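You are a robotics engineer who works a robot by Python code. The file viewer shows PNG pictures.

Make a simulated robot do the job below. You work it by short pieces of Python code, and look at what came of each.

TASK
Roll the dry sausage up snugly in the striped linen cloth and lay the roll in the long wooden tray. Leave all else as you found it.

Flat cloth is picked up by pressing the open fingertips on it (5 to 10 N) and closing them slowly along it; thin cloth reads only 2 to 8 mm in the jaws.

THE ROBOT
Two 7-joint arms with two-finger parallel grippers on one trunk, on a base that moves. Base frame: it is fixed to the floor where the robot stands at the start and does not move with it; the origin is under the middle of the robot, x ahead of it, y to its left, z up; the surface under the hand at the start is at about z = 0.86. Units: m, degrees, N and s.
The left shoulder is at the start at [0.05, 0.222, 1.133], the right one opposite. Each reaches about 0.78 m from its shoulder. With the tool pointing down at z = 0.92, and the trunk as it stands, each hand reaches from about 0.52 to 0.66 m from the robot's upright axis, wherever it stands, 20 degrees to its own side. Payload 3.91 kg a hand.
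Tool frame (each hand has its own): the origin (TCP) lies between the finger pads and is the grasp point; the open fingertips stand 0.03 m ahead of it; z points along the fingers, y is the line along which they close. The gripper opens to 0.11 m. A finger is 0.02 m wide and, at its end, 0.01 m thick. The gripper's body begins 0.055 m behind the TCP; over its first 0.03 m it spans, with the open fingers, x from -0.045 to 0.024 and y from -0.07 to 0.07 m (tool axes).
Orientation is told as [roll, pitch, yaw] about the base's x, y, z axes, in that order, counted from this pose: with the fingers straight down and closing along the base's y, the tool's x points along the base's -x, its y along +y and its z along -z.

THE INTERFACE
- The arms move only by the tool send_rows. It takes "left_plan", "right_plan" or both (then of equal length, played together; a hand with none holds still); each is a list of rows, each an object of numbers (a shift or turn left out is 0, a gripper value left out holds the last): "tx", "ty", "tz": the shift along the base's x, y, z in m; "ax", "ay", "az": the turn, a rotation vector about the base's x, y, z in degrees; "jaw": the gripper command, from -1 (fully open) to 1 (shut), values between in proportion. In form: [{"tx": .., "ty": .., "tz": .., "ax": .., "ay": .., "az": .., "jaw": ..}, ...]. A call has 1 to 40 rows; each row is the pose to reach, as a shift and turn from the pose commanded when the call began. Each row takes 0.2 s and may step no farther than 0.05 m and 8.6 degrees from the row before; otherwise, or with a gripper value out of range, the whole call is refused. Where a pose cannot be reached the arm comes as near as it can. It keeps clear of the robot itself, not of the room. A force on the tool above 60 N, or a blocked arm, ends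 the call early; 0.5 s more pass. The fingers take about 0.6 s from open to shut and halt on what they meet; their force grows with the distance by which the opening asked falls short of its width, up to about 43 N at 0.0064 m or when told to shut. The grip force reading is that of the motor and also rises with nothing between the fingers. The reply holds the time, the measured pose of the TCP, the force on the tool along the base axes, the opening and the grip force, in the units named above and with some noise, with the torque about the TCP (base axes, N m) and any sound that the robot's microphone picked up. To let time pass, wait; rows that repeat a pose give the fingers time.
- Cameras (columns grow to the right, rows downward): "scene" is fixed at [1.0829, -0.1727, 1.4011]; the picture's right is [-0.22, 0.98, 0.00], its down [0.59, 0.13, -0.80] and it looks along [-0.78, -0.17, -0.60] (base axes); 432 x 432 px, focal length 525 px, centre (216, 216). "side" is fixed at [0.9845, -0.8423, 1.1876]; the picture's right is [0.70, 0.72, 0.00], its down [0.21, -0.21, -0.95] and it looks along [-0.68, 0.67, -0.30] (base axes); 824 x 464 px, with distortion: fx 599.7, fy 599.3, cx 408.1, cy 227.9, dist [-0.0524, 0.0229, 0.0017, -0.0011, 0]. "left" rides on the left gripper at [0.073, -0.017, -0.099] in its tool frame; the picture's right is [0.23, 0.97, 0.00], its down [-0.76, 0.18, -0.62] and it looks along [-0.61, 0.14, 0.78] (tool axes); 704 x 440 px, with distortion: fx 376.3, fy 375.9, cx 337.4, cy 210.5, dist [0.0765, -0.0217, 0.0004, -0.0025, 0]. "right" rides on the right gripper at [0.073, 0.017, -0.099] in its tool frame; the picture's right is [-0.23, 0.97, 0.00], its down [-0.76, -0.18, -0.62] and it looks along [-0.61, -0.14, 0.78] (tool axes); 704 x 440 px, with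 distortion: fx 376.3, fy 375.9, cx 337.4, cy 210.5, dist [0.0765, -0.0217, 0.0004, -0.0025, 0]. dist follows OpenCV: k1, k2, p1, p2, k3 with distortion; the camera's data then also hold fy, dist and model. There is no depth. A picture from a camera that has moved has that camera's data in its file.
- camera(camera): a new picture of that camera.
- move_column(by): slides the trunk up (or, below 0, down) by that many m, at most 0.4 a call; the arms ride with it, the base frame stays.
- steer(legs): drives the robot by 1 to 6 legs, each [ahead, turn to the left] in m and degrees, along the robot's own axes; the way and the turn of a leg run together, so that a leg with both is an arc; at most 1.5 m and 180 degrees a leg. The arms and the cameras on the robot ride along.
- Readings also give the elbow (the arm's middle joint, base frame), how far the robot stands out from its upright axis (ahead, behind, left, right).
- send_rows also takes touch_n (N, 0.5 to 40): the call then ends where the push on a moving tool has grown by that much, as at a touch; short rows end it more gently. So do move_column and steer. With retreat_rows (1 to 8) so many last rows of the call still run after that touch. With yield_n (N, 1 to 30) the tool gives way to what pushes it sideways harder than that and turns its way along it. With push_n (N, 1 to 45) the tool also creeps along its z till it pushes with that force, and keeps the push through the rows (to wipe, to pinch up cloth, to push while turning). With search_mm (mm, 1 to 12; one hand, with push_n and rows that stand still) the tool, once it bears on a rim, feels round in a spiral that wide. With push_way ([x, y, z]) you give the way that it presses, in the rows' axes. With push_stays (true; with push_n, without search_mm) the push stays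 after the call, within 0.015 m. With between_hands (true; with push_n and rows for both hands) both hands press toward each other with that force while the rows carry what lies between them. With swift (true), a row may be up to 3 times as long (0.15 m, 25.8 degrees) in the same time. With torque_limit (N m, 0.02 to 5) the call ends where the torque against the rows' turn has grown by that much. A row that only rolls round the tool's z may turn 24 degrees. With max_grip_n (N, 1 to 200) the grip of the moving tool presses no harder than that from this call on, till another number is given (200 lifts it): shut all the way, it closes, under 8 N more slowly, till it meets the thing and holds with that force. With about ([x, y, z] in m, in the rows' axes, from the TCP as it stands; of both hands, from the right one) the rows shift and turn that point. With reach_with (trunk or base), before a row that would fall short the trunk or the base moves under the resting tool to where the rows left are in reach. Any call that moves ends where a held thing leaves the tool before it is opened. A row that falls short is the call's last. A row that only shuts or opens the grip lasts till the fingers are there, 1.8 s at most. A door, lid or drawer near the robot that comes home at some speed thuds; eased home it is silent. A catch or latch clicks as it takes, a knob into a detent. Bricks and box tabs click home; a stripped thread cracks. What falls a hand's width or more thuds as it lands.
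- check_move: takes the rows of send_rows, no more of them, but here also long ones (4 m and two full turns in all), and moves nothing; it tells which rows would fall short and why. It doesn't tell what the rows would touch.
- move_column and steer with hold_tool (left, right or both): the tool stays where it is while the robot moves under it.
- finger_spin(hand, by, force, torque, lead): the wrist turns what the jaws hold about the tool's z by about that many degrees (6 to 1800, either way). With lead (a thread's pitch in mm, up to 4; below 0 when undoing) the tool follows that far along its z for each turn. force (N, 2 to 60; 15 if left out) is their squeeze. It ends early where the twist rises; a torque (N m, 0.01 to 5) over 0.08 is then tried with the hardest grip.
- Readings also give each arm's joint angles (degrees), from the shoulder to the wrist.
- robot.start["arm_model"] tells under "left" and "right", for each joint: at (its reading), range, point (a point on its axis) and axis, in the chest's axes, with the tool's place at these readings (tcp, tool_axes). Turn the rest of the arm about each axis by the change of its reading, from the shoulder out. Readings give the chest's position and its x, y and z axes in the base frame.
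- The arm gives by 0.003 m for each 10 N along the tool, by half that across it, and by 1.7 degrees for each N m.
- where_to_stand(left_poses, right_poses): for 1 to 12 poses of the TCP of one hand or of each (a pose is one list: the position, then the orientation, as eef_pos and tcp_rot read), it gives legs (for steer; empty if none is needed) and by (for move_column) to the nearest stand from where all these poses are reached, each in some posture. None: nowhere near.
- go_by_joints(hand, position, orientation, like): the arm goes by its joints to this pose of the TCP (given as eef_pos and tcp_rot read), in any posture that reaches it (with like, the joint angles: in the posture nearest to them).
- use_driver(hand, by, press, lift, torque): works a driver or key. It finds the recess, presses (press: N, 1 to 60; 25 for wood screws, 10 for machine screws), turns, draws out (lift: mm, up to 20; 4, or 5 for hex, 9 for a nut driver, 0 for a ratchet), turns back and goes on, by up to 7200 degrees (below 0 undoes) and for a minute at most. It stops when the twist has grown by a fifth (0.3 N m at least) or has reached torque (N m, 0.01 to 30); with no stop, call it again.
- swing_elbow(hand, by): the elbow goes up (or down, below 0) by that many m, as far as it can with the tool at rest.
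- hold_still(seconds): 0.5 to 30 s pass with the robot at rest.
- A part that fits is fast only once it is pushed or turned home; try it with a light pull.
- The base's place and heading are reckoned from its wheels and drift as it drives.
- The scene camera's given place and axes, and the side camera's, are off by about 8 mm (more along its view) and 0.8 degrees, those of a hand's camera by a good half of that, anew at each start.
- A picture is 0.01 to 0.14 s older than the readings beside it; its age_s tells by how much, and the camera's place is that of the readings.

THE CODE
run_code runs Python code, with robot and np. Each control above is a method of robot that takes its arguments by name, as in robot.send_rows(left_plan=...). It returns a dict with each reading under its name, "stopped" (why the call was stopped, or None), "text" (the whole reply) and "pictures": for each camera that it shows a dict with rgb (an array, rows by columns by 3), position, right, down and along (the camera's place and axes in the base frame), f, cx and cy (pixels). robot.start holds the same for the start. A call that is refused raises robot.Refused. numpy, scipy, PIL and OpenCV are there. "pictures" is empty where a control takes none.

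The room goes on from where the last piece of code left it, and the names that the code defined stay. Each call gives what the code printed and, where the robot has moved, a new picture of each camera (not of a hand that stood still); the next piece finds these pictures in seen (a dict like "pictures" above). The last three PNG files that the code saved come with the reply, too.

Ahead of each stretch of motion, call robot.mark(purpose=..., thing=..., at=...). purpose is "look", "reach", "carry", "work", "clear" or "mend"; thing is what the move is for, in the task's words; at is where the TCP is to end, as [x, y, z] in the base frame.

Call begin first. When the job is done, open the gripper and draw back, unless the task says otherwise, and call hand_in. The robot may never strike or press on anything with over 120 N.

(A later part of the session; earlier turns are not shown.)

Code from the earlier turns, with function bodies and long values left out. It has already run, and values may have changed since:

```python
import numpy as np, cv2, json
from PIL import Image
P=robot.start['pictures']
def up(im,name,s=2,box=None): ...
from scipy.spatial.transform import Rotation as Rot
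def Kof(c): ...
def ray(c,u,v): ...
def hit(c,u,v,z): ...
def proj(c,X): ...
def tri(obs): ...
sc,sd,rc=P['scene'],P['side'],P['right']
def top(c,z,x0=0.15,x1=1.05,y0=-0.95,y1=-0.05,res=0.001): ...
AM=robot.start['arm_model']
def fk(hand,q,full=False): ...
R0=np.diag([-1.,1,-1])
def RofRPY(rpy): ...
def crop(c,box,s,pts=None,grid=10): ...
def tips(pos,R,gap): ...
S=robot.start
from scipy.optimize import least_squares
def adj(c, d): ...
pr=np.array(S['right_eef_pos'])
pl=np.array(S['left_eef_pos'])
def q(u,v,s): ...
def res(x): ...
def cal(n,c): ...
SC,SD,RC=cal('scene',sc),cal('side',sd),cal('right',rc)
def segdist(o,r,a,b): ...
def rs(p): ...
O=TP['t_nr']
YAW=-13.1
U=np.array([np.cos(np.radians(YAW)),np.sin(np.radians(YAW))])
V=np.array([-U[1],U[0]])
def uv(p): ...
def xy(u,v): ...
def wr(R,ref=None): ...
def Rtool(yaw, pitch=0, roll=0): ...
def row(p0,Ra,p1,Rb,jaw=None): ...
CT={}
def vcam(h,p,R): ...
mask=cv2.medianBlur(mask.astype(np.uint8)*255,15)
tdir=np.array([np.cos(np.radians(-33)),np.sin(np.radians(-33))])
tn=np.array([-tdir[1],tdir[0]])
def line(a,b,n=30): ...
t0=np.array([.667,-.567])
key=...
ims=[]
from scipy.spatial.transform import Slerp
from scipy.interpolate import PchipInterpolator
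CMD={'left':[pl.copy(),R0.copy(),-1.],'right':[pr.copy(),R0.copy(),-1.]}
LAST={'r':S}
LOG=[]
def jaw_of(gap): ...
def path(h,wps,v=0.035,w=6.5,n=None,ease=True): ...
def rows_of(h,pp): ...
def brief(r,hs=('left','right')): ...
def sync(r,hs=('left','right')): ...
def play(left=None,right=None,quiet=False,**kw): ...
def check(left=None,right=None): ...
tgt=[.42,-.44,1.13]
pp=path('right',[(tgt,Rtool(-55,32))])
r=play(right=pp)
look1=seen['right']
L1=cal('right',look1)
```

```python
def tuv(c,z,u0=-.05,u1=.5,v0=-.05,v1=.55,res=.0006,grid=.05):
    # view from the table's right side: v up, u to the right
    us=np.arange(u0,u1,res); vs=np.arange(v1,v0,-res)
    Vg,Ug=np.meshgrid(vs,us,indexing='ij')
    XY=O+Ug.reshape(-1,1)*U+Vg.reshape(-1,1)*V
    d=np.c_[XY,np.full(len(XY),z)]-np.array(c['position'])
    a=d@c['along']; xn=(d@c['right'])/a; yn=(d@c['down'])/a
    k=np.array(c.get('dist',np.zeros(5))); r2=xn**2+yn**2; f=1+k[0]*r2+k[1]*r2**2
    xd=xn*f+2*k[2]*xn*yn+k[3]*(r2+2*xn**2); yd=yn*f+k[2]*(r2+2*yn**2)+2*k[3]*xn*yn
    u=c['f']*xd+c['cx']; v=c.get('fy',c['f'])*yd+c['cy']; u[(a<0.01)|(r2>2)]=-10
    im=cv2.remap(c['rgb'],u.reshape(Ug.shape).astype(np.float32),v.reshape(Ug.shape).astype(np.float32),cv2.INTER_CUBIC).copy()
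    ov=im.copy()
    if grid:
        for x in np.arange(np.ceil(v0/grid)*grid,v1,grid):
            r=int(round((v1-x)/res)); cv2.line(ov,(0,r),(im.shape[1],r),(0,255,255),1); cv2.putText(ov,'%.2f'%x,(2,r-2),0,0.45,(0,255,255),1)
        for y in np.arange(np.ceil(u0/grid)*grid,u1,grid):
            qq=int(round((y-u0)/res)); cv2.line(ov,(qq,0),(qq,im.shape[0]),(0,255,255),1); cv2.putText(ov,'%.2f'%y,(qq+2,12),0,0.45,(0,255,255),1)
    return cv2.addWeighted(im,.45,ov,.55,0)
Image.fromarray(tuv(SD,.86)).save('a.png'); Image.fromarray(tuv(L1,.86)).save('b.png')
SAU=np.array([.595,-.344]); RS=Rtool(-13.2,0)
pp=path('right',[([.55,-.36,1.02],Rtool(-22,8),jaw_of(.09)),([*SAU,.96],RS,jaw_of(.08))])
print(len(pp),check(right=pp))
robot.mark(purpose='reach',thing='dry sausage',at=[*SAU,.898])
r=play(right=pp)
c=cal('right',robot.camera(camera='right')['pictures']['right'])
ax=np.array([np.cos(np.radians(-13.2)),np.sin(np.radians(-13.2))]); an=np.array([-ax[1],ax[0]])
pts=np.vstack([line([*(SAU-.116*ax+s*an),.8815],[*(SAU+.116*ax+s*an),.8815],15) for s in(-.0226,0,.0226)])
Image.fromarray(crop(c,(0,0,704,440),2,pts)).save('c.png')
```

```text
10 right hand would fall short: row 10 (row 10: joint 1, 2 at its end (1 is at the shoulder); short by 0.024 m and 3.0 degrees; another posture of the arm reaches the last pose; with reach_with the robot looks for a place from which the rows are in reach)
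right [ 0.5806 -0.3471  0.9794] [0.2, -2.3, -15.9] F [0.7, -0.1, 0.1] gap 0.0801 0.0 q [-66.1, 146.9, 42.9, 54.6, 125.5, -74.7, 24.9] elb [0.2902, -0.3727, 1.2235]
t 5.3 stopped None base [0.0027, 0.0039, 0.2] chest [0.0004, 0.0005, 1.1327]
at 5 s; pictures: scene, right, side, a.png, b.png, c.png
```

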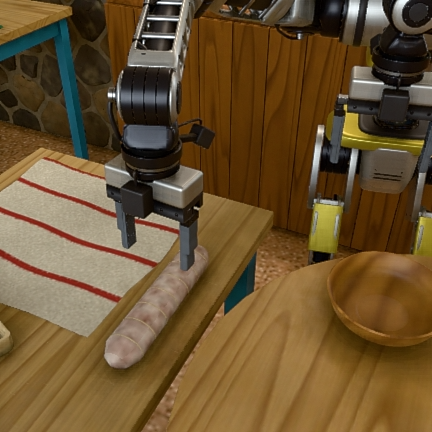

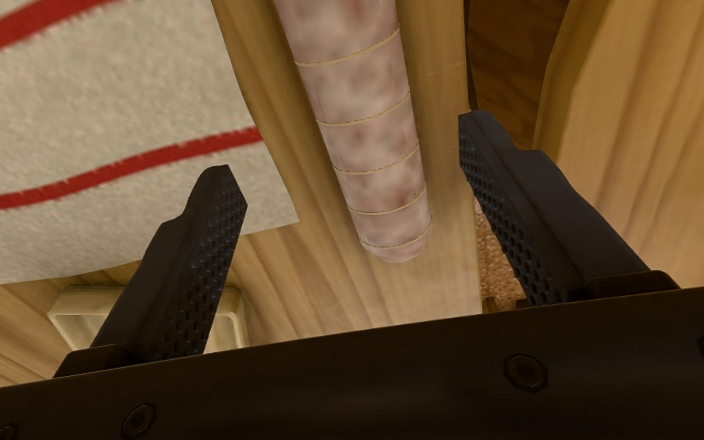

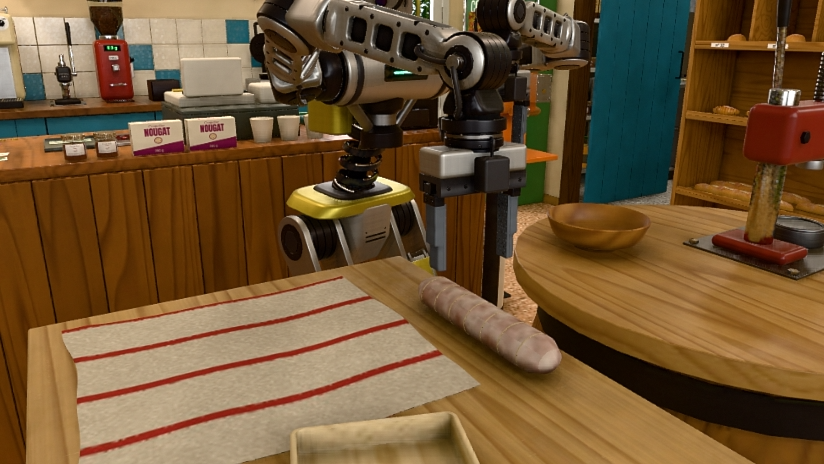

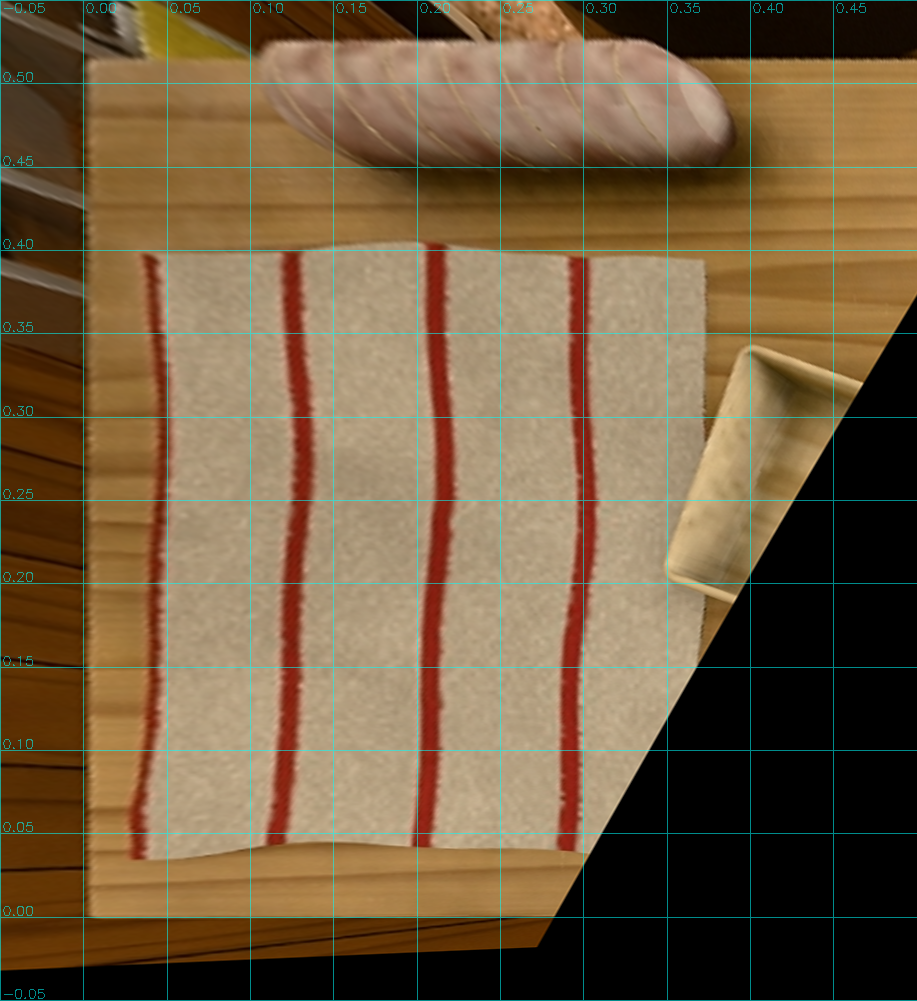

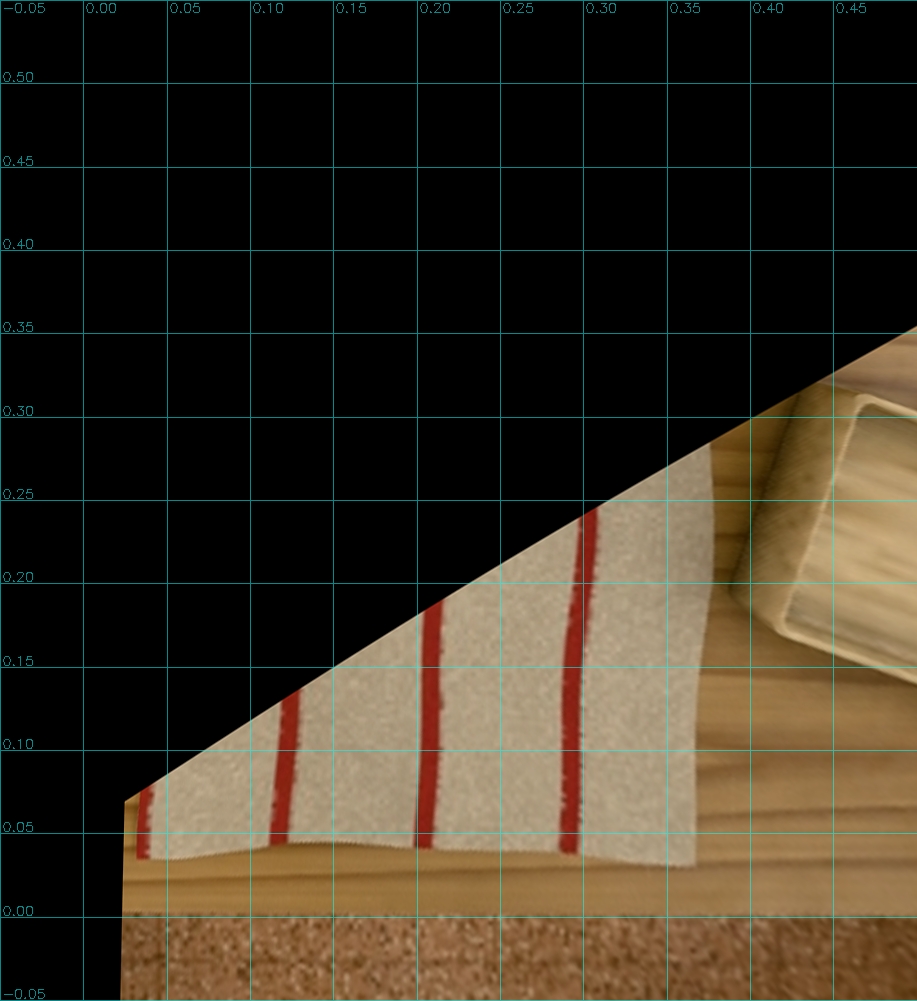

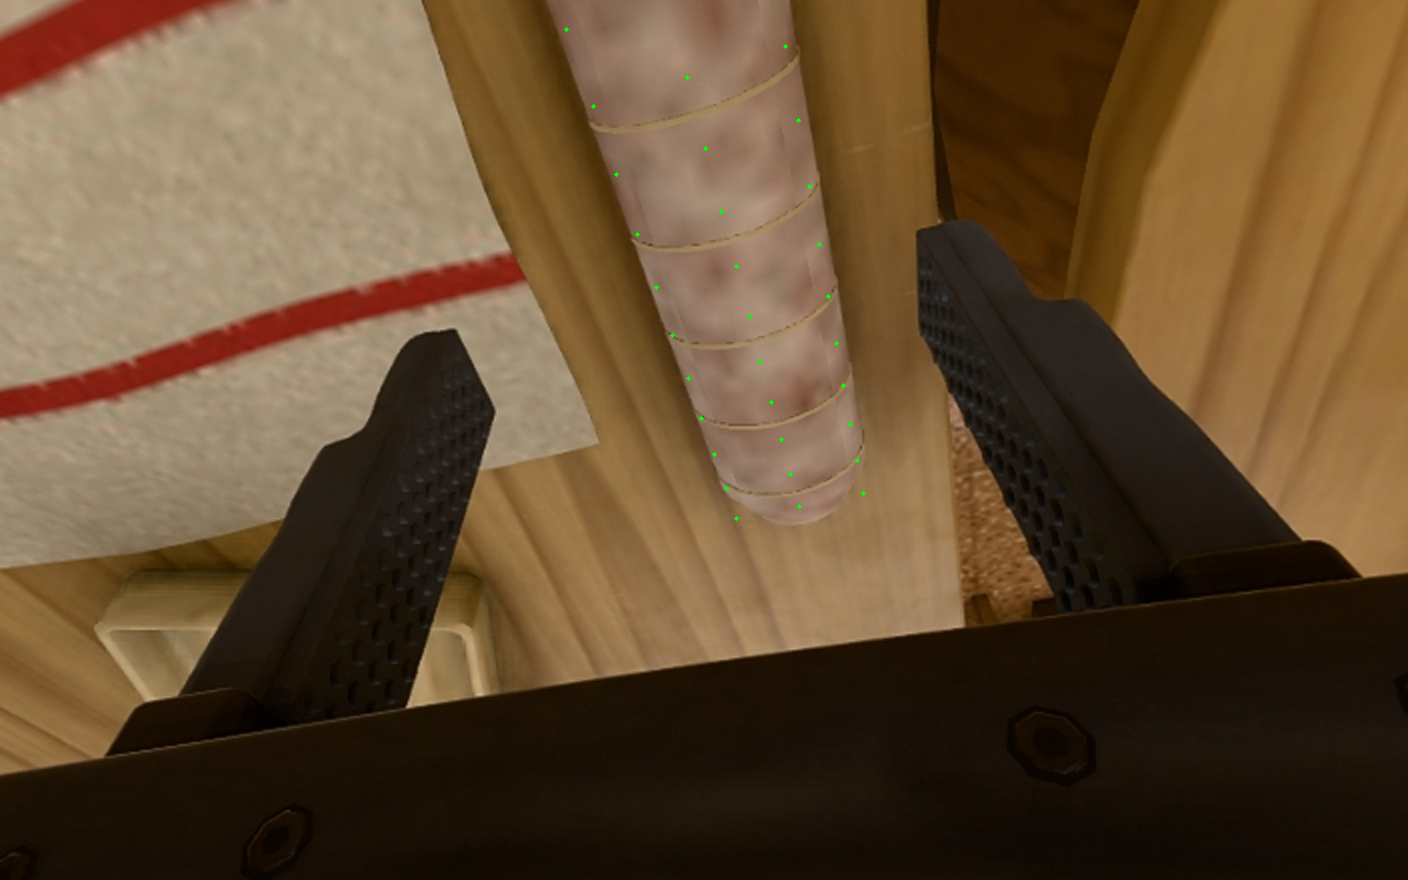

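```python
print(LAST['r']['text'])
print(robot.check_move(right_plan=[dict(tx=0.)])['text'])
sync(LAST['r'],('right',))
PL=xy(.203,.19); print(PL)
for pit in (20,25,30):
    Rg=Rtool(-13.2,pit); off=Rg@np.array([0,0,.015])
    g=np.array([*SAU,.8815])-off; pl_=np.array([*PL,.8835])-off
    pp=path('right',[(g+[-.005,0,.04],Rtool(-13.2,pit-4)),(g,Rg),(g+[0,0,.05],Rg),(pl_+[0,0,.05],Rg),(pl_,Rg)])
    print(pit,g,len(pp),check(right=pp))
def ik(h,p,R,q0,chest=(0,0,1.133),wreg=0.002):
    lo,hi=np.array(AM[h]['range']).T
    q0=np.clip(np.array(q0,float),lo+.01,hi-.01)
    def f(q):
        t,Rt=fk(h,q); return np.r_[(t+chest-p)*100,Rot.from_matrix(Rt@R.T).as_rotvec()*20,(q-q0)*wreg]
    o=least_squares(f,q0,bounds=(lo,hi)); return o.x,np.linalg.norm(o.fun[:6])
```

```text
clock: 5.3
left_eef_pos: [0.3967, -0.074, 1.0465]
left_tcp_rot: [0.0, 0.0, 0.0]
left_force: [0.2, -0.1, -0.1]
left_wrist_torque: [-0.03, 0.03, 0.02]
left_finger_gap: 0.1099
left_finger_force: 0.0
left_joint angles: [100.1, 0.3, -82.2, 82.0, -81.0, 99.1, -96.9]
left_elbow: [0.3419, 0.2038, 1.1878]
right_eef_pos: [0.5806, -0.3471, 0.9794]
right_tcp_rot: [0.2, -2.3, -15.9]
right_force: [0.7, -0.1, 0.1]
right_wrist_torque: [0.03, -0.02, -0.01]
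right_finger_gap: 0.0801
right_finger_force: 0.0
right_joint angles: [-66.1, 146.9, 42.9, 54.6, 125.5, -74.7, 24.9]
right_elbow: [0.2902, -0.3727, 1.2235]
right hand out of reach, approached as far as the arm can: row 10 (row 10: joint 1, 2 at its end (1 is at the shoulder); short by 0.023 m and 3.0 degrees)
right joints allow a turn about the tool's z of: [140.0, -190.0]
trunk travel left (down, up): [-0.375, 0.107]
robot x, y, heading: [0.0027, 0.0039, 0.2]
stands out: [0.626, 0.293, 0.293, 0.445]
chest position: [0.0004, 0.0005, 1.1327]
chest axes: [[1.0, 0.0, -0.0001], [0.0, 1.0, -0.0001], [0.0001, 0.0001, 1.0]]
every row is in reach
[ 0.4534 -0.5873]
20 [ 0.59   -0.3428  0.8956] 17 every row is in reach
25 [ 0.5888 -0.3426  0.8951] 18 every row is in reach
30 [ 0.5877 -0.3423  0.8945] 19 every row is in reach
at 5 s; pictures: scene, side
```

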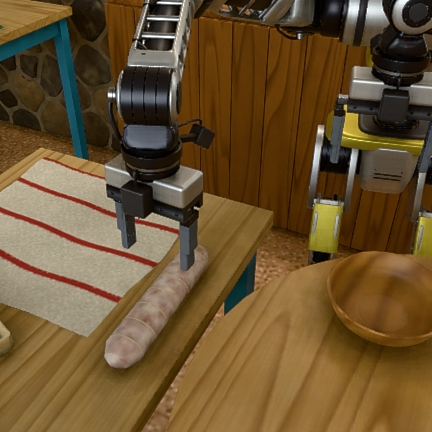

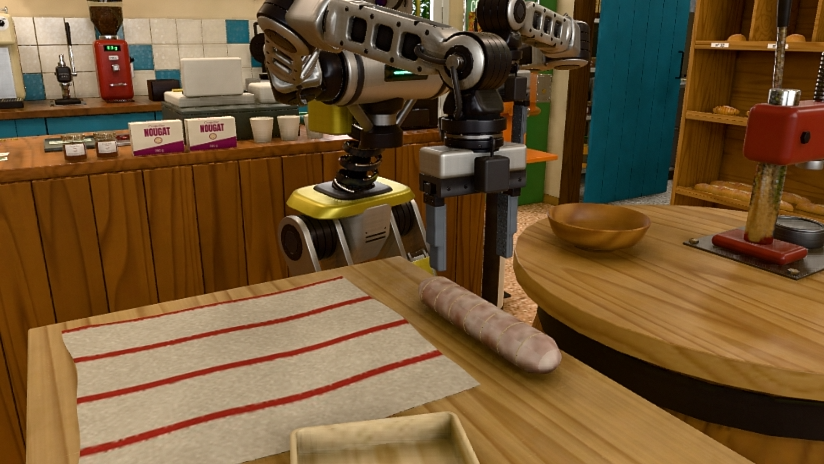

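```python
_play=play
def play(left=None,right=None,quiet=False,force=False,**kw):
    if not force:
        t=check(left,right)
        if 'every row is in reach' not in t: raise RuntimeError(t)
    return _play(left,right,quiet,**kw)
near1=c
Image.fromarray(tuv(near1,.86,u0=.15,u1=.42,v0=.22,v1=.44,res=.00025,grid=.03)).save('a.png')
Rg=Rtool(-13.2,25); off=Rg@np.array([0,0,.015]); g=np.array([*SAU,.8815])-off
robot.mark(purpose='reach',thing='dry sausage',at=list(map(float,g)))
r=play(right=path('right',[(g+[-.004,.001,.035],Rtool(-13.2,22)),(g,Rg)],v=.02,w=5))
print('err',np.array(r['right_eef_pos'])-g)
assert np.linalg.norm(np.array(r['right_eef_pos'])-g)<.005
r=play(right=[(g,Rg,1.0)],max_grip_n=20)
```

```text
right [ 0.5917 -0.3449  0.8947] [-0.4, -24.9, -13.1] F [0.4, -1.0, 0.7] gap 0.0801 0.0 q [-65.3, 142.7, 31.6, 78.4, 100.1, -37.1, 49.7] elb [0.2768, -0.3937, 1.2206]
t 7.1 stopped None base [0.0027, 0.0039, 0.2] chest [0.0004, 0.0004, 1.1327]
err [ 0.0029 -0.0023 -0.0004]
right [ 0.5914 -0.3445  0.8951] [-0.4, -25.0, -13.0] F [0.1, -0.3, 0.1] gap 0.0504 18.3 q [-65.2, 142.7, 31.6, 78.6, 100.1, -37.1, 49.8] elb [0.2768, -0.3937, 1.2206]
t 9.0 stopped None base [0.0027, 0.0039, 0.2] chest [0.0003, 0.0004, 1.1327]
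at 9 s; pictures: scene, right, side, a.png
```

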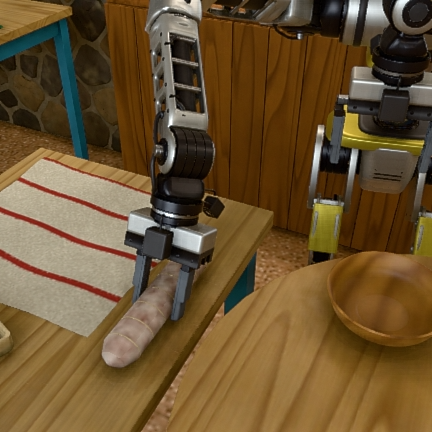

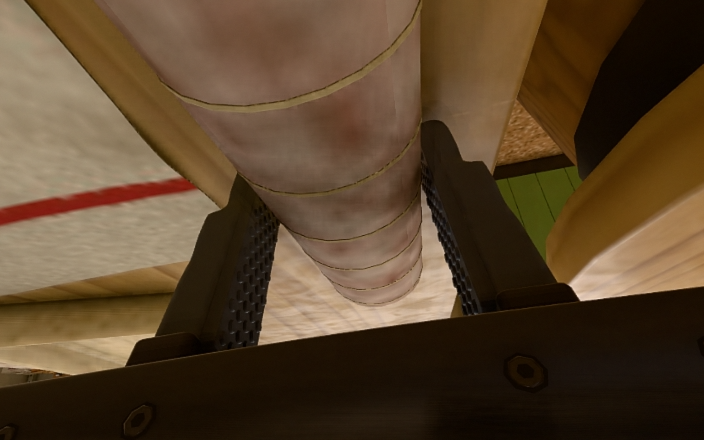

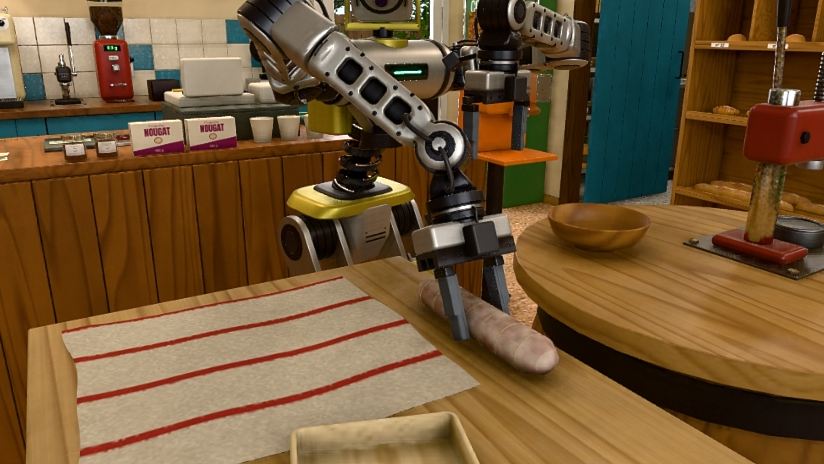

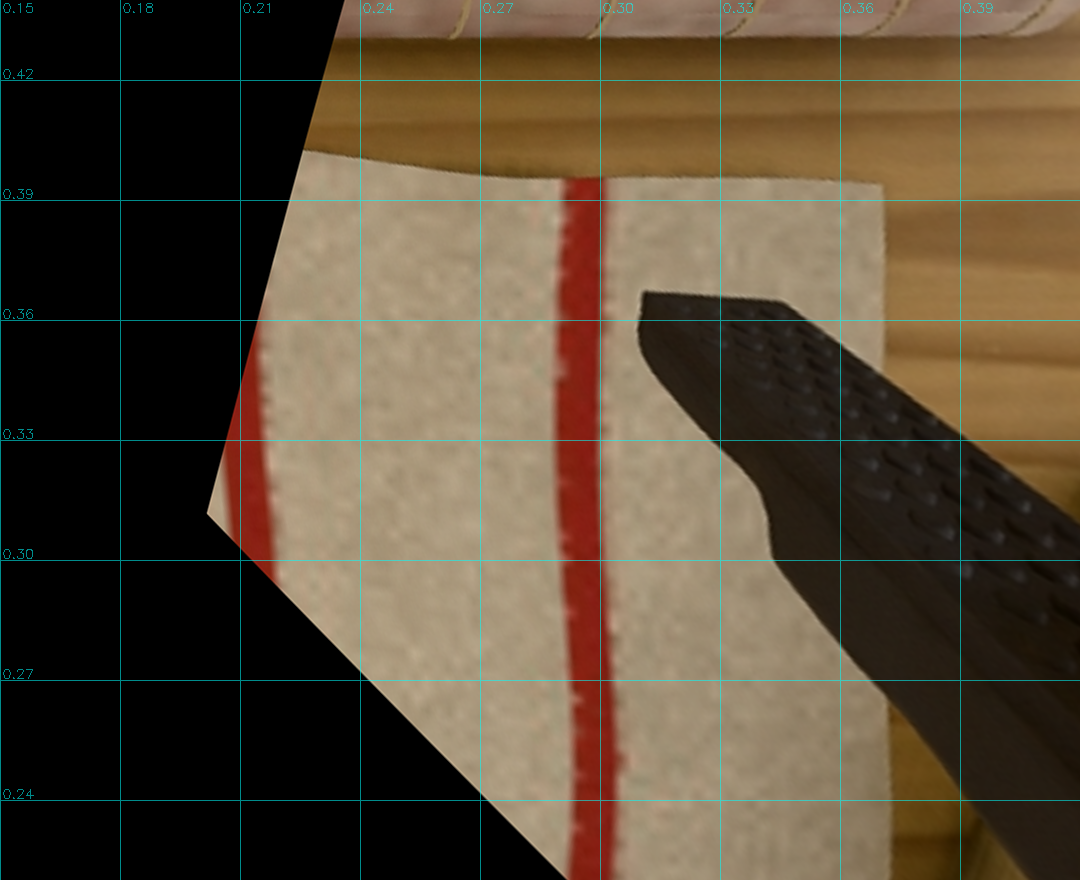

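```python
r=LAST['r']; CMD['right'][0]=np.array(r['right_eef_pos'])
g=CMD['right'][0].copy(); PL=xy(.203,.195)
pl_=g+np.r_[PL-np.array([.595,-.3455]),0]
robot.mark(purpose='carry',thing='dry sausage',at=list(map(float,pl_+[0,0,.002])))
pp=path('right',[(g+[-.003,-.008,.035],Rg),((g+pl_)/2+[0,0,.055],Rg),(pl_+[.003,.008,.035],Rg),(pl_+[0,0,.010],Rg)],v=.028)
r=play(right=pp+[pp[-1]]*0)
r=play(right=path('right',[(pl_+[0,0,-.002],Rg)],n=4,ease=False),touch_n=3)
```

```text
right [ 0.4497 -0.5803  0.9043] [-0.3, -24.9, -13.0] F [-0.2, 0.2, -3.2] gap 0.0504 18.4 q [-38.2, 99.9, 18.1, 81.5, 96.5, -46.5, 10.0] elb [0.0997, -0.5156, 1.1663]
t 12.3 stopped None base [0.0027, 0.0039, 0.2] chest [0.0005, 0.0002, 1.1327]
right [ 0.4496 -0.5792  0.8941] [-0.3, -25.0, -12.9] F [-0.1, 0.3, -2.2] gap 0.0504 18.3 q [-40.8, 100.8, 18.2, 80.9, 97.7, -44.2, 9.8] elb [0.107, -0.5135, 1.1666]
t 13.8 stopped stopped in row 4 (right hand): the force on the tool changed by as much as was asked; the commanded pose now lies on the row's line, as far along as the tool got base [0.0027, 0.0039, 0.2] chest [0.0004, 0.0002, 1.1327]
at 14 s; pictures: scene, right, side
```

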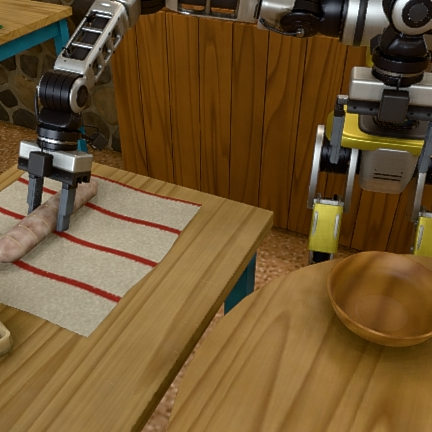

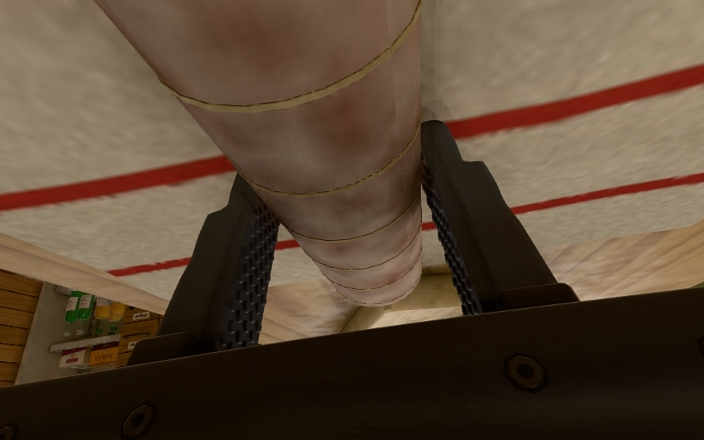

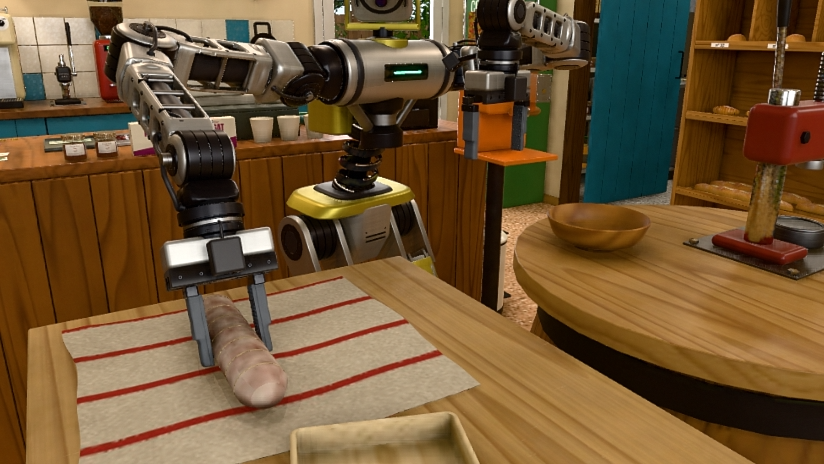

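```python
p=CMD['right'][0].copy()
robot.mark(purpose='clear',thing='dry sausage',at=list(map(float,p+[-.04,.02,.10])))
pp=[(p+[0,0,-.0008],Rg,jaw_of(.056)),(p+[0,0,-.0008],Rg,jaw_of(.068)),(p+[0,0,.002],Rg,jaw_of(.08))]
sv=list(CMD['right']); CMD['right']=[pp[-1][0],Rg,pp[-1][2]]
pp+=path('right',[(p+[-.012,.003,.05],Rg,jaw_of(.08)),(p+[-.05,.04,.12],Rtool(-10,18),jaw_of(.08))],v=.028); CMD['right']=sv
r=play(right=pp)
def seq(h,q0,poses,n=8):
    q=np.array(q0,float); out=[]; p0,Ra=fk(h,q); p0=p0+[0,0,1.133]
    for p1,Rb in poses:
        sl=Slerp([0,1],Rot.from_matrix([Ra,Rb]))
        for t in np.linspace(0,1,n+1)[1:]: q,e=ik(h,p0+(np.array(p1)-p0)*t,sl(t).as_matrix(),q)
        p0,Ra=np.array(p1),Rb; print(np.array(p1),np.round(q),round(e,2),np.round(fk(h,q,True)[2][3]+[0,0,1.133],2))
def Rpalm(alpha): return Rot.from_euler('y',-(90-alpha),degrees=True).as_matrix()@Rtool(180)
poses=[([.36,-.30,1.05],Rtool(0)),([.42,-.085,.889],Rtool(90)),([.58,-.085,.95],Rtool(90)),([.52,0,1.0],Rot.from_euler('y',-40,degrees=True).as_matrix()@Rtool(150)),([.52,0,.925],Rpalm(10)),([.78,0,.925],Rpalm(10))]
for q0 in ([70,40,-70,110,90,-90,70],[70,40,-70,110,-90,90,-110]):
    q0,e=ik('right',np.array(poses[0][0]),poses[0][1],q0); seq('right',q0,poses); print()
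seq('left',S['left_joint angles'],[([.42,.085,.889],Rtool(-90)),([.58,.085,.95],Rtool(-90)),([.52,0,1.0],Rot.from_euler('y',-40,degrees=True).as_matrix()@Rtool(-150)),([.52,0,.925],Rpalm(10)),([.78,0,.925],Rpalm(10))])
```

```text
right [ 0.3981 -0.5403  1.0164] [-0.3, -18.3, -9.8] F [-0.2, 0.1, -0.4] gap 0.0798 0.0 q [-12.8, 85.1, 29.6, 94.4, 82.3, -89.1, 11.5] elb [0.0626, -0.5247, 1.1141]
t 16.1 stopped None base [0.0027, 0.0039, 0.2] chest [0.0003, 0.0003, 1.1327]
[ 0.36 -0.3   1.05] [  83.   68.  -59.  118.   99. -112.   51.] 0.0 [ 0.18 -0.49  1.13]
[ 0.42  -0.085  0.889] [ 73.  29. -79. 102.  76. -95. -19.] 0.0 [ 0.31 -0.35  1.06]
[ 0.58  -0.085  0.95 ] [ 85.   9. -77.  50.  78. -96. -51.] 0.0 [ 0.35 -0.25  1.11]
[0.52 0.   1.  ] [ 92.  16. -90.  98.  52. -85. -66.] 0.0 [ 0.34 -0.28  1.14]
[0.52  0.    0.925] [  88.    7. -123.  102.    3.  -91.  -58.] 0.0 [ 0.35 -0.24  1.11]
[0.78  0.    0.925] [  74.  -17. -118.    8.    6.  -24.  -69.] 2.37 [ 0.32 -0.12  1.05]

[ 0.36 -0.3   1.05] [  83.   68.  -59.  118.  -81.  112. -129.] 0.0 [ 0.18 -0.49  1.13]
[ 0.42  -0.085  0.889] [ 118.   16. -135.  114.  -90.   47. -172.] 4.96 [ 0.31 -0.29  1.26]
[ 0.58  -0.085  0.95 ] [ 124.    7. -146.   96.  -90.   33. -172.] 11.86 [ 0.31 -0.24  1.29]
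[0.52 0.   1.  ] [ 142.  -13. -147.  113. -132.   35. -172.] 6.37 [ 0.24 -0.14  1.35]
[0.52  0.    0.925] [ 125.  -23. -147.  116. -143.   79. -172.] 10.6 [ 0.28 -0.1   1.27]
[0.78  0.    0.925] [  94.   -8. -147.   49. -164.   39. -172.] 18.75 [ 0.34 -0.17  1.14]

[0.42  0.085 0.889] [ 118.   16. -135.  114.  -90.   47. -172.] 4.97 [0.31 0.29 1.26]
[0.58  0.085 0.95 ] [ 124.    6. -146.   96.  -90.   33. -172.] 11.87 [0.31 0.24 1.29]
[0.52 0.   1.  ] [ 142.  -13. -147.  113. -132.   35. -172.] 6.38 [0.24 0.15 1.35]
[0.52  0.    0.925] [ 125.  -23. -147.  116. -143.   79. -172.] 10.6 [0.28 0.1  1.27]
[0.78  0.    0.925] [  94.   -8. -147.   49. -164.   39. -172.] 18.75 [0.34 0.17 1.14]
at 16 s; pictures: scene, right, side
```

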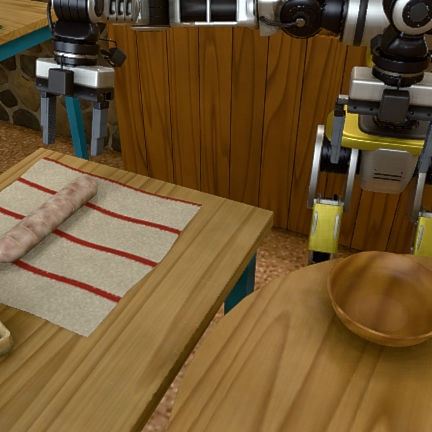

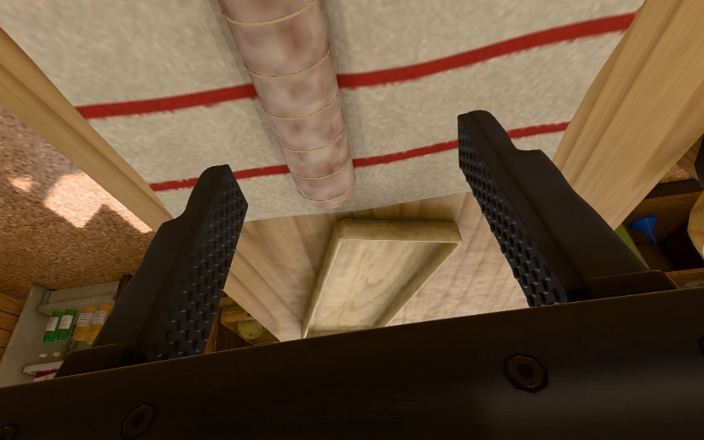

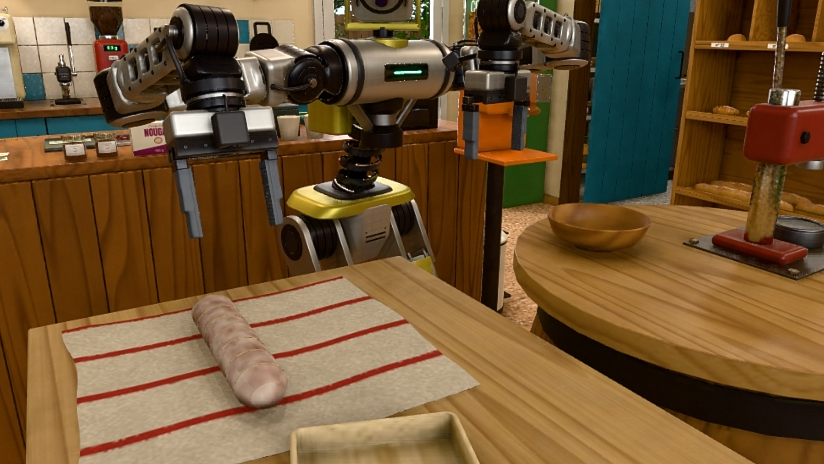

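```python
placed={k:cal(k,seen[k]) for k in('scene','side','right')}
Image.fromarray(tuv(placed['right'],.885,u0=0.1,u1=.9,v0=-.05,v1=.45,res=.0007)).save('a.png')
tgt=[.44,-.28,1.06]
pp=path('right',[(tgt,Rtool(0,20),jaw_of(.08))],v=.03)
print(len(pp),check(right=pp))
robot.mark(purpose='reach',thing='striped linen cloth',at=[*map(float,xy(.29,.075)),.889])
r=play(right=pp); print(r['stands out'])
```

```text
11 every row is in reach
right [ 0.4386 -0.2786  1.0605] [-0.2, -20.3, -0.1] F [0.5, 0.0, -1.1] gap 0.0798 0.0 q [-28.9, 125.1, 37.0, 115.8, 103.5, -65.4, 47.5] elb [0.1525, -0.4588, 1.279]
t 18.7 stopped None base [0.0027, 0.0039, 0.2] chest [0.0008, -0.0002, 1.1294]
[0.46, 0.293, 0.293, 0.533]
at 19 s; pictures: scene, right, side, a.png
```

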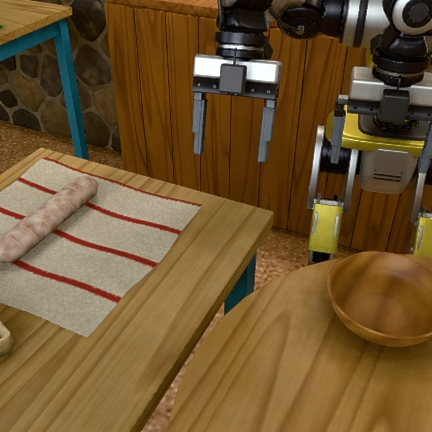

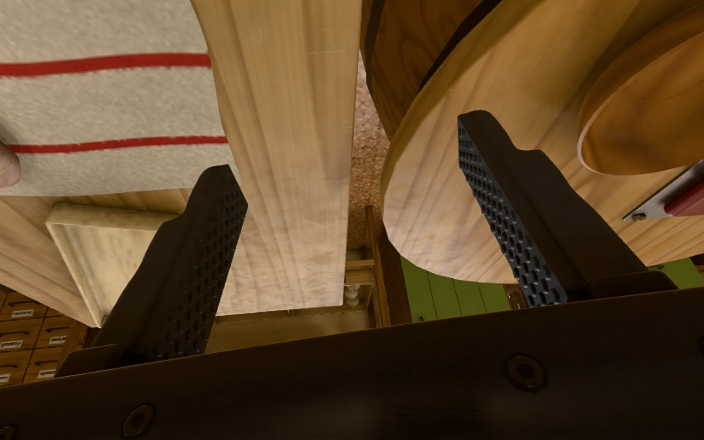

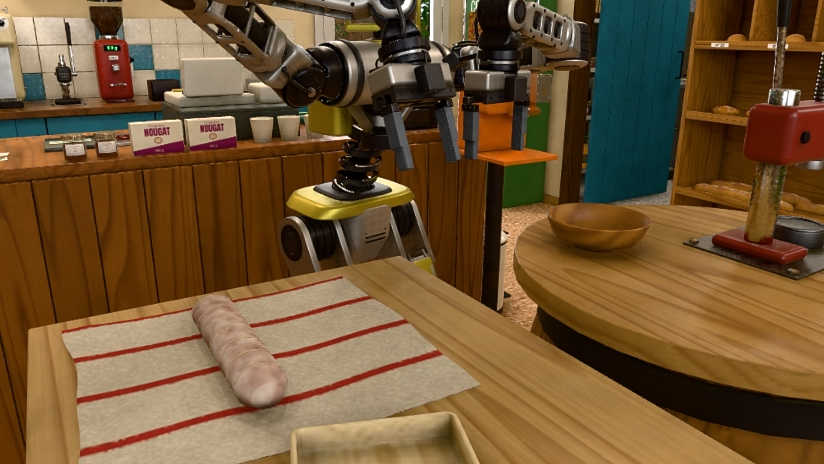

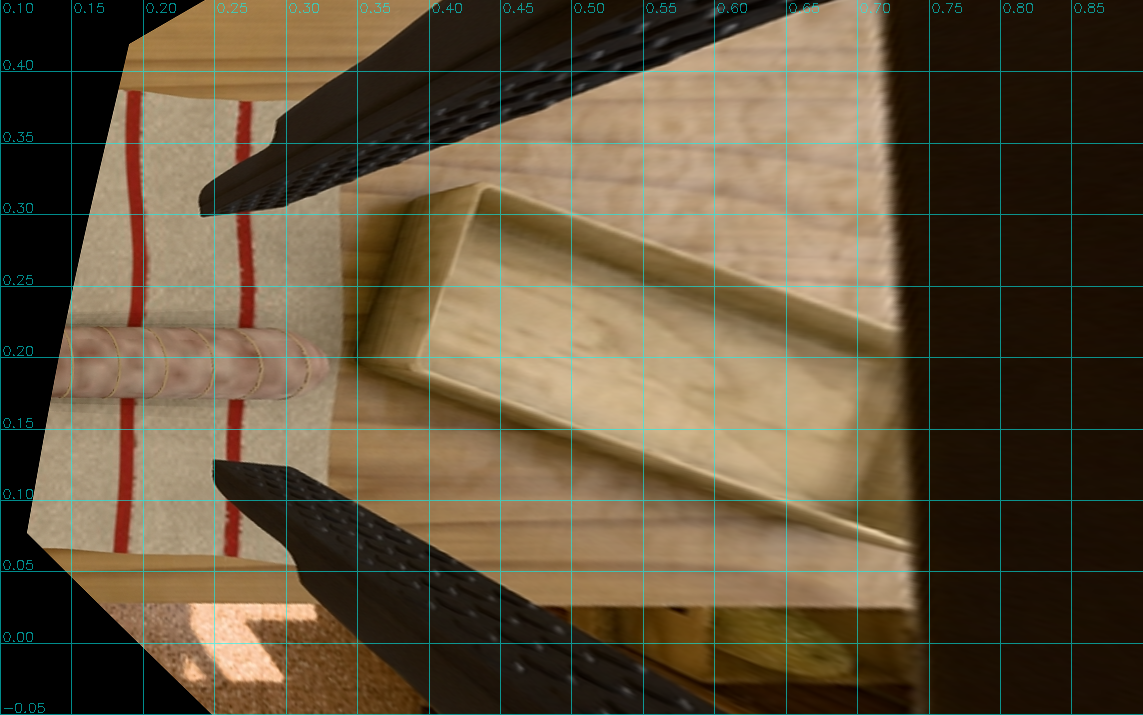

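```python
b=LAST['r']['robot x, y, heading']; print(uv(b[:2]),b)
r=robot.steer(legs=[[0,YAW-90-b[2]],[0.55,0]]); LAST['r']=r; brief(r); sync(r); print(r['text'][-600:]); b=r['robot x, y, heading']; print(uv(b[:2]),b[2]-YAW)
```

```text
[-0.37    0.6636] [0.0027, 0.0039, 0.2]
left [-0.367  -0.8767  1.0456] [0.0, -0.1, -108.3] F [0.4, -1.0, 0.6] gap 0.1099 0.1 q [100.3, 0.3, -82.0, 81.9, -80.8, 99.3, -96.9] elb [-0.0855, -0.913, 1.1855]
right [-0.5751 -0.8522  1.0604] [-0.1, -20.3, -108.5] F [0.6, 0.1, -0.1] gap 0.0798 0.0 q [-28.9, 124.9, 36.9, 115.8, 103.5, -65.4, 47.3] elb [-0.6529, -0.5212, 1.2802]
t 26.6 stopped None base [-0.1744, -0.5225, -108.1] chest [-0.1715, -0.5234, 1.1294]
: [-0.0855, -0.913, 1.1855]
right_eef_pos: [-0.5751, -0.8522, 1.0604]
right_tcp_rot: [-0.1, -20.3, -108.5]
right_force: [0.6, 0.1, -0.1]
right_wrist_torque: [0.02, 0.0, -0.02]
right_finger_gap: 0.0798
right_finger_force: 0.0
right_joint angles: [-28.9, 124.9, 36.9, 115.8, 103.5, -65.4, 47.3]
right_elbow: [-0.6529, -0.5212, 1.2802]
trunk travel left (down, up): [-0.372, 0.11]
robot x, y, heading: [-0.1744, -0.5225, -108.1]
stands out: [0.461, 0.293, 0.293, 0.534]
chest position: [-0.1715, -0.5234, 1.1294]
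chest axes: [[-0.3145, -0.9493, -0.0003], [0.9493, -0.3145, 0.0], [-0.0001, -0.0002, 1.0]]
[-0.4232  0.1108] -95.0
at 27 s; pictures: scene, right, left, side
```

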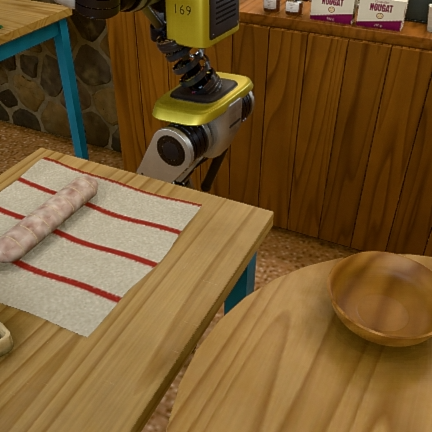

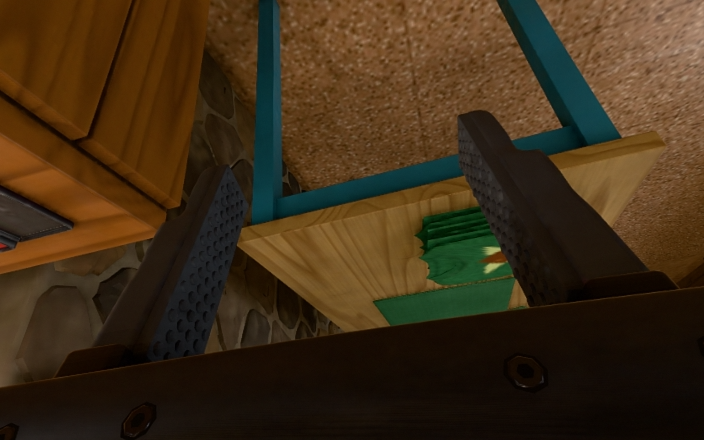

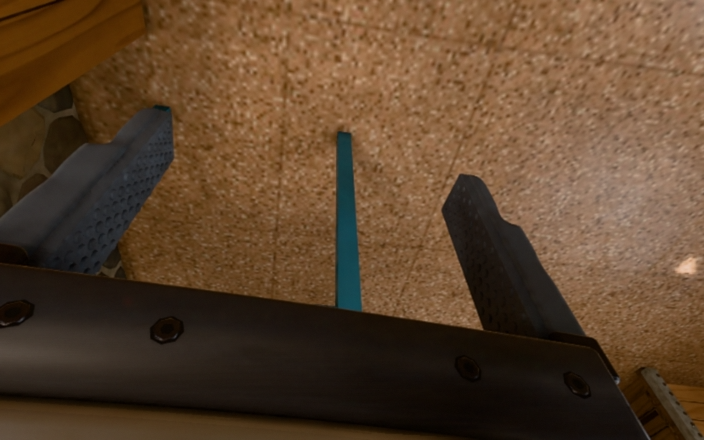

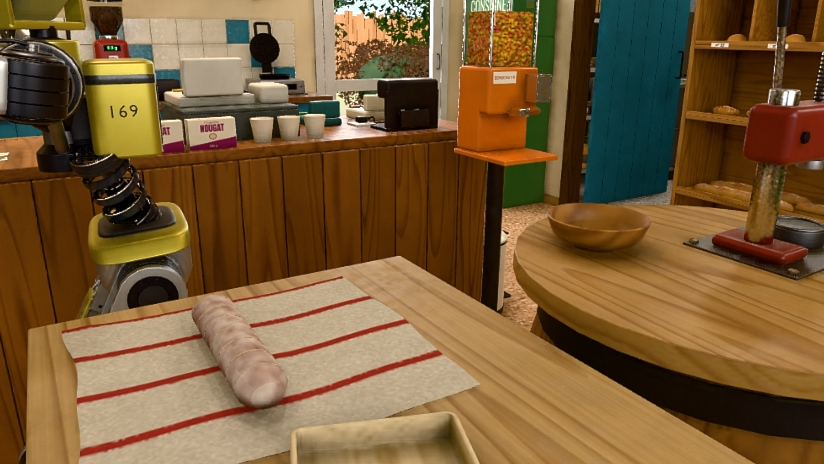

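```python
cr,cl=cal('right',seen['right']),cal('left',seen['left'])
print('leg foot',uv(hit(cl,344,132,0)),uv(hit(cl,162,107,0)))
for z in (.75,.8,.86,.9):
    print(z,uv(hit(cr,666,147,z)),uv(hit(cr,243,241,z)),'scene',uv(hit(SC,*q(178,18,2.5),z)),'counter',uv(hit(cr,166,212,z)))
print(uv(cr['position']),uv(cl['position']))
```

```text
leg foot [-0.4276 -0.7673] [-1.0031 -0.7661]
0.75 [-0.3267 -0.8392] [-1.0829 -0.8185] scene [-1.1854 -0.8667] counter [-1.1413 -0.6636]
0.8 [-0.3795 -0.7534] [-1.0331 -0.7355] scene [-1.0408 -0.7443] counter [-1.0836 -0.6016]
0.86 [-0.4428 -0.6504] [-0.9734 -0.6359] scene [-0.8673 -0.5975] counter [-1.0144 -0.5272]
0.9 [-0.485  -0.5818] [-0.9336 -0.5695] scene [-0.7517 -0.4995] counter [-0.9682 -0.4776]
[-0.7158 -0.2064] [-0.5342 -0.1994]
at 27 s; pictures: none, as the robot has not moved
```

```python
r=robot.steer(legs=[[0.78,94]]); LAST['r']=r; brief(r); sync(r); b=r['robot x, y, heading']; pu=uv(b[:2]); hd=b[2]-YAW; print(pu,hd)
assert r['stopped'] is None and -0.47<pu[1]<-0.35
# straight, then a tight left arc ending at u=0.203
Rr=0.04
s=(0.203-pu[0]-Rr*(1-np.sin(np.radians(hd))))/np.cos(np.radians(hd)); turn=90-hd
print(s,turn)
r=robot.steer(legs=[[float(s),0],[float(Rr*np.radians(turn)),float(turn*0.97)]]); LAST['r']=r; brief(r); sync(r); b=r['robot x, y, heading']; print(uv(b[:2]),b[2]-YAW)
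```

```text
left [ 0.5428 -1.2604  1.0458] [0.0, 0.0, -11.2] F [-0.1, 0.7, -0.6] gap 0.1099 0.1 q [100.3, 0.3, -82.0, 81.9, -80.8, 99.3, -97.0] elb [0.5444, -0.9806, 1.1859]
right [ 0.545  -1.4692  1.0607] [-0.1, -20.3, -11.3] F [-0.9, 0.0, 0.4] gap 0.0798 0.0 q [-28.8, 125.0, 36.9, 115.8, 103.5, -65.4, 47.3] elb [0.229, -1.5918, 1.2823]
t 31.1 stopped None base [0.17, -1.1111, -11.1] chest [0.1681, -1.1112, 1.1301]
[ 0.0457 -0.3844] 2.0
0.11877435236344344 88.0
left [ 0.493  -0.7356  1.0469] [0.0, 0.0, 76.8] F [0.4, -0.4, 0.0] gap 0.1099 0.0 q [100.3, 0.3, -82.0, 81.9, -80.8, 99.3, -96.9] elb [0.2095, -0.7217, 1.186]
right [ 0.7025 -0.7432  1.0615] [-0.2, -20.3, 76.6] F [0.2, 0.0, 0.4] gap 0.0798 0.1 q [-28.8, 125.0, 36.8, 115.8, 103.5, -65.4, 47.4] elb [0.812, -1.0617, 1.2799]
t 36.1 stopped None base [0.3319, -1.1016, 76.7] chest [0.3297, -1.1052, 1.1302]
[ 0.2012 -0.3385] 89.8
at 36 s; pictures: scene, right, left, side
```

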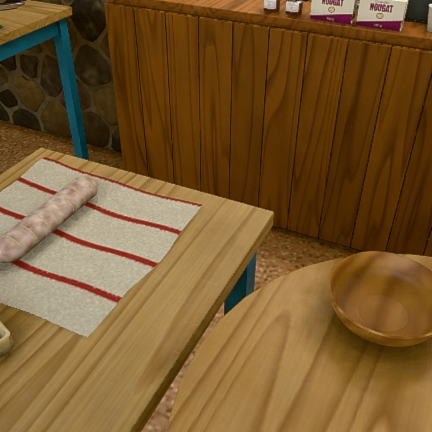

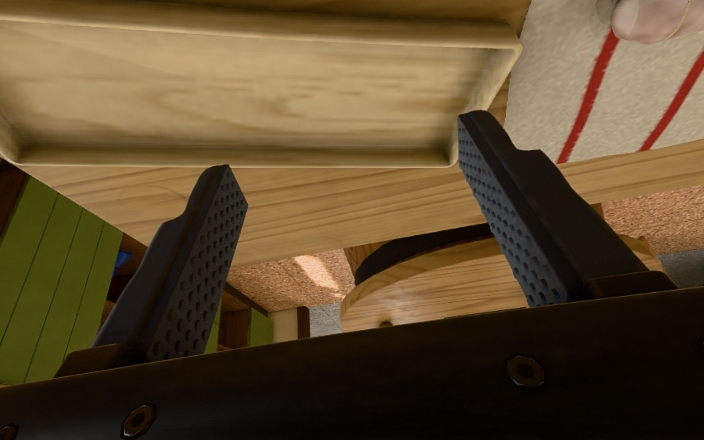

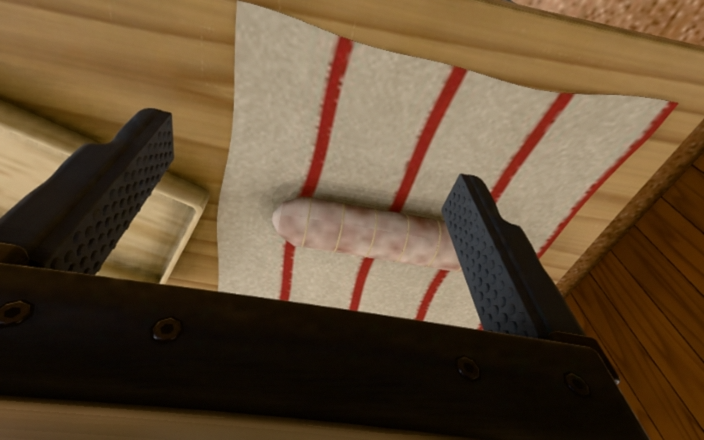

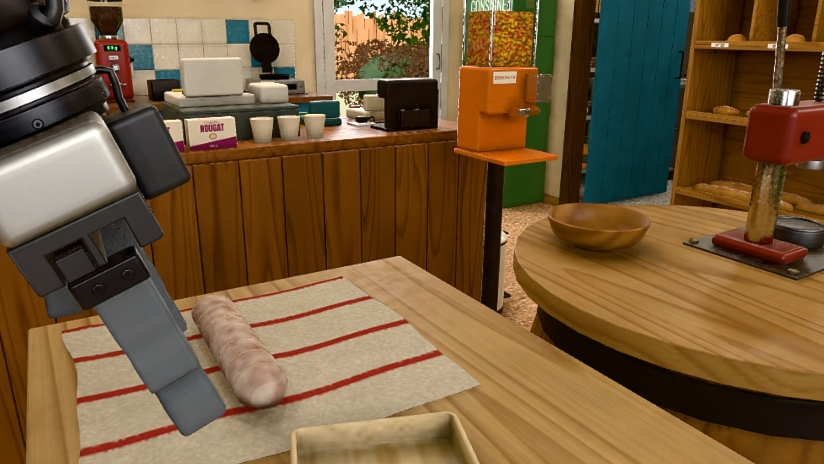

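```python
arr={k:seen[k] for k in seen}; arrR=LAST['r']
cr,cl=cal('right',seen['right']),cal('left',seen['left'])
Image.fromarray(crop(cl,(200,0,704,340),3)).save('a.png')
Image.fromarray(np.hstack([tuv(cl,.86,u0=-.05,u1=.5,v0=-.05,v1=.5,res=.0007),tuv(cr,.86,u0=.1,u1=.6,v0=-.05,v1=.5,res=.0007)])).save('b.png')
tr=tips(arrR['right_eef_pos'],RofRPY(arrR['right_tcp_rot']),.0798)
Image.fromarray(crop(cal('side',seen['side']),(100,280,300,464),5,tr)).save('c.png')
```

```text
at 36 s; pictures: a.png, b.png, c.png
```

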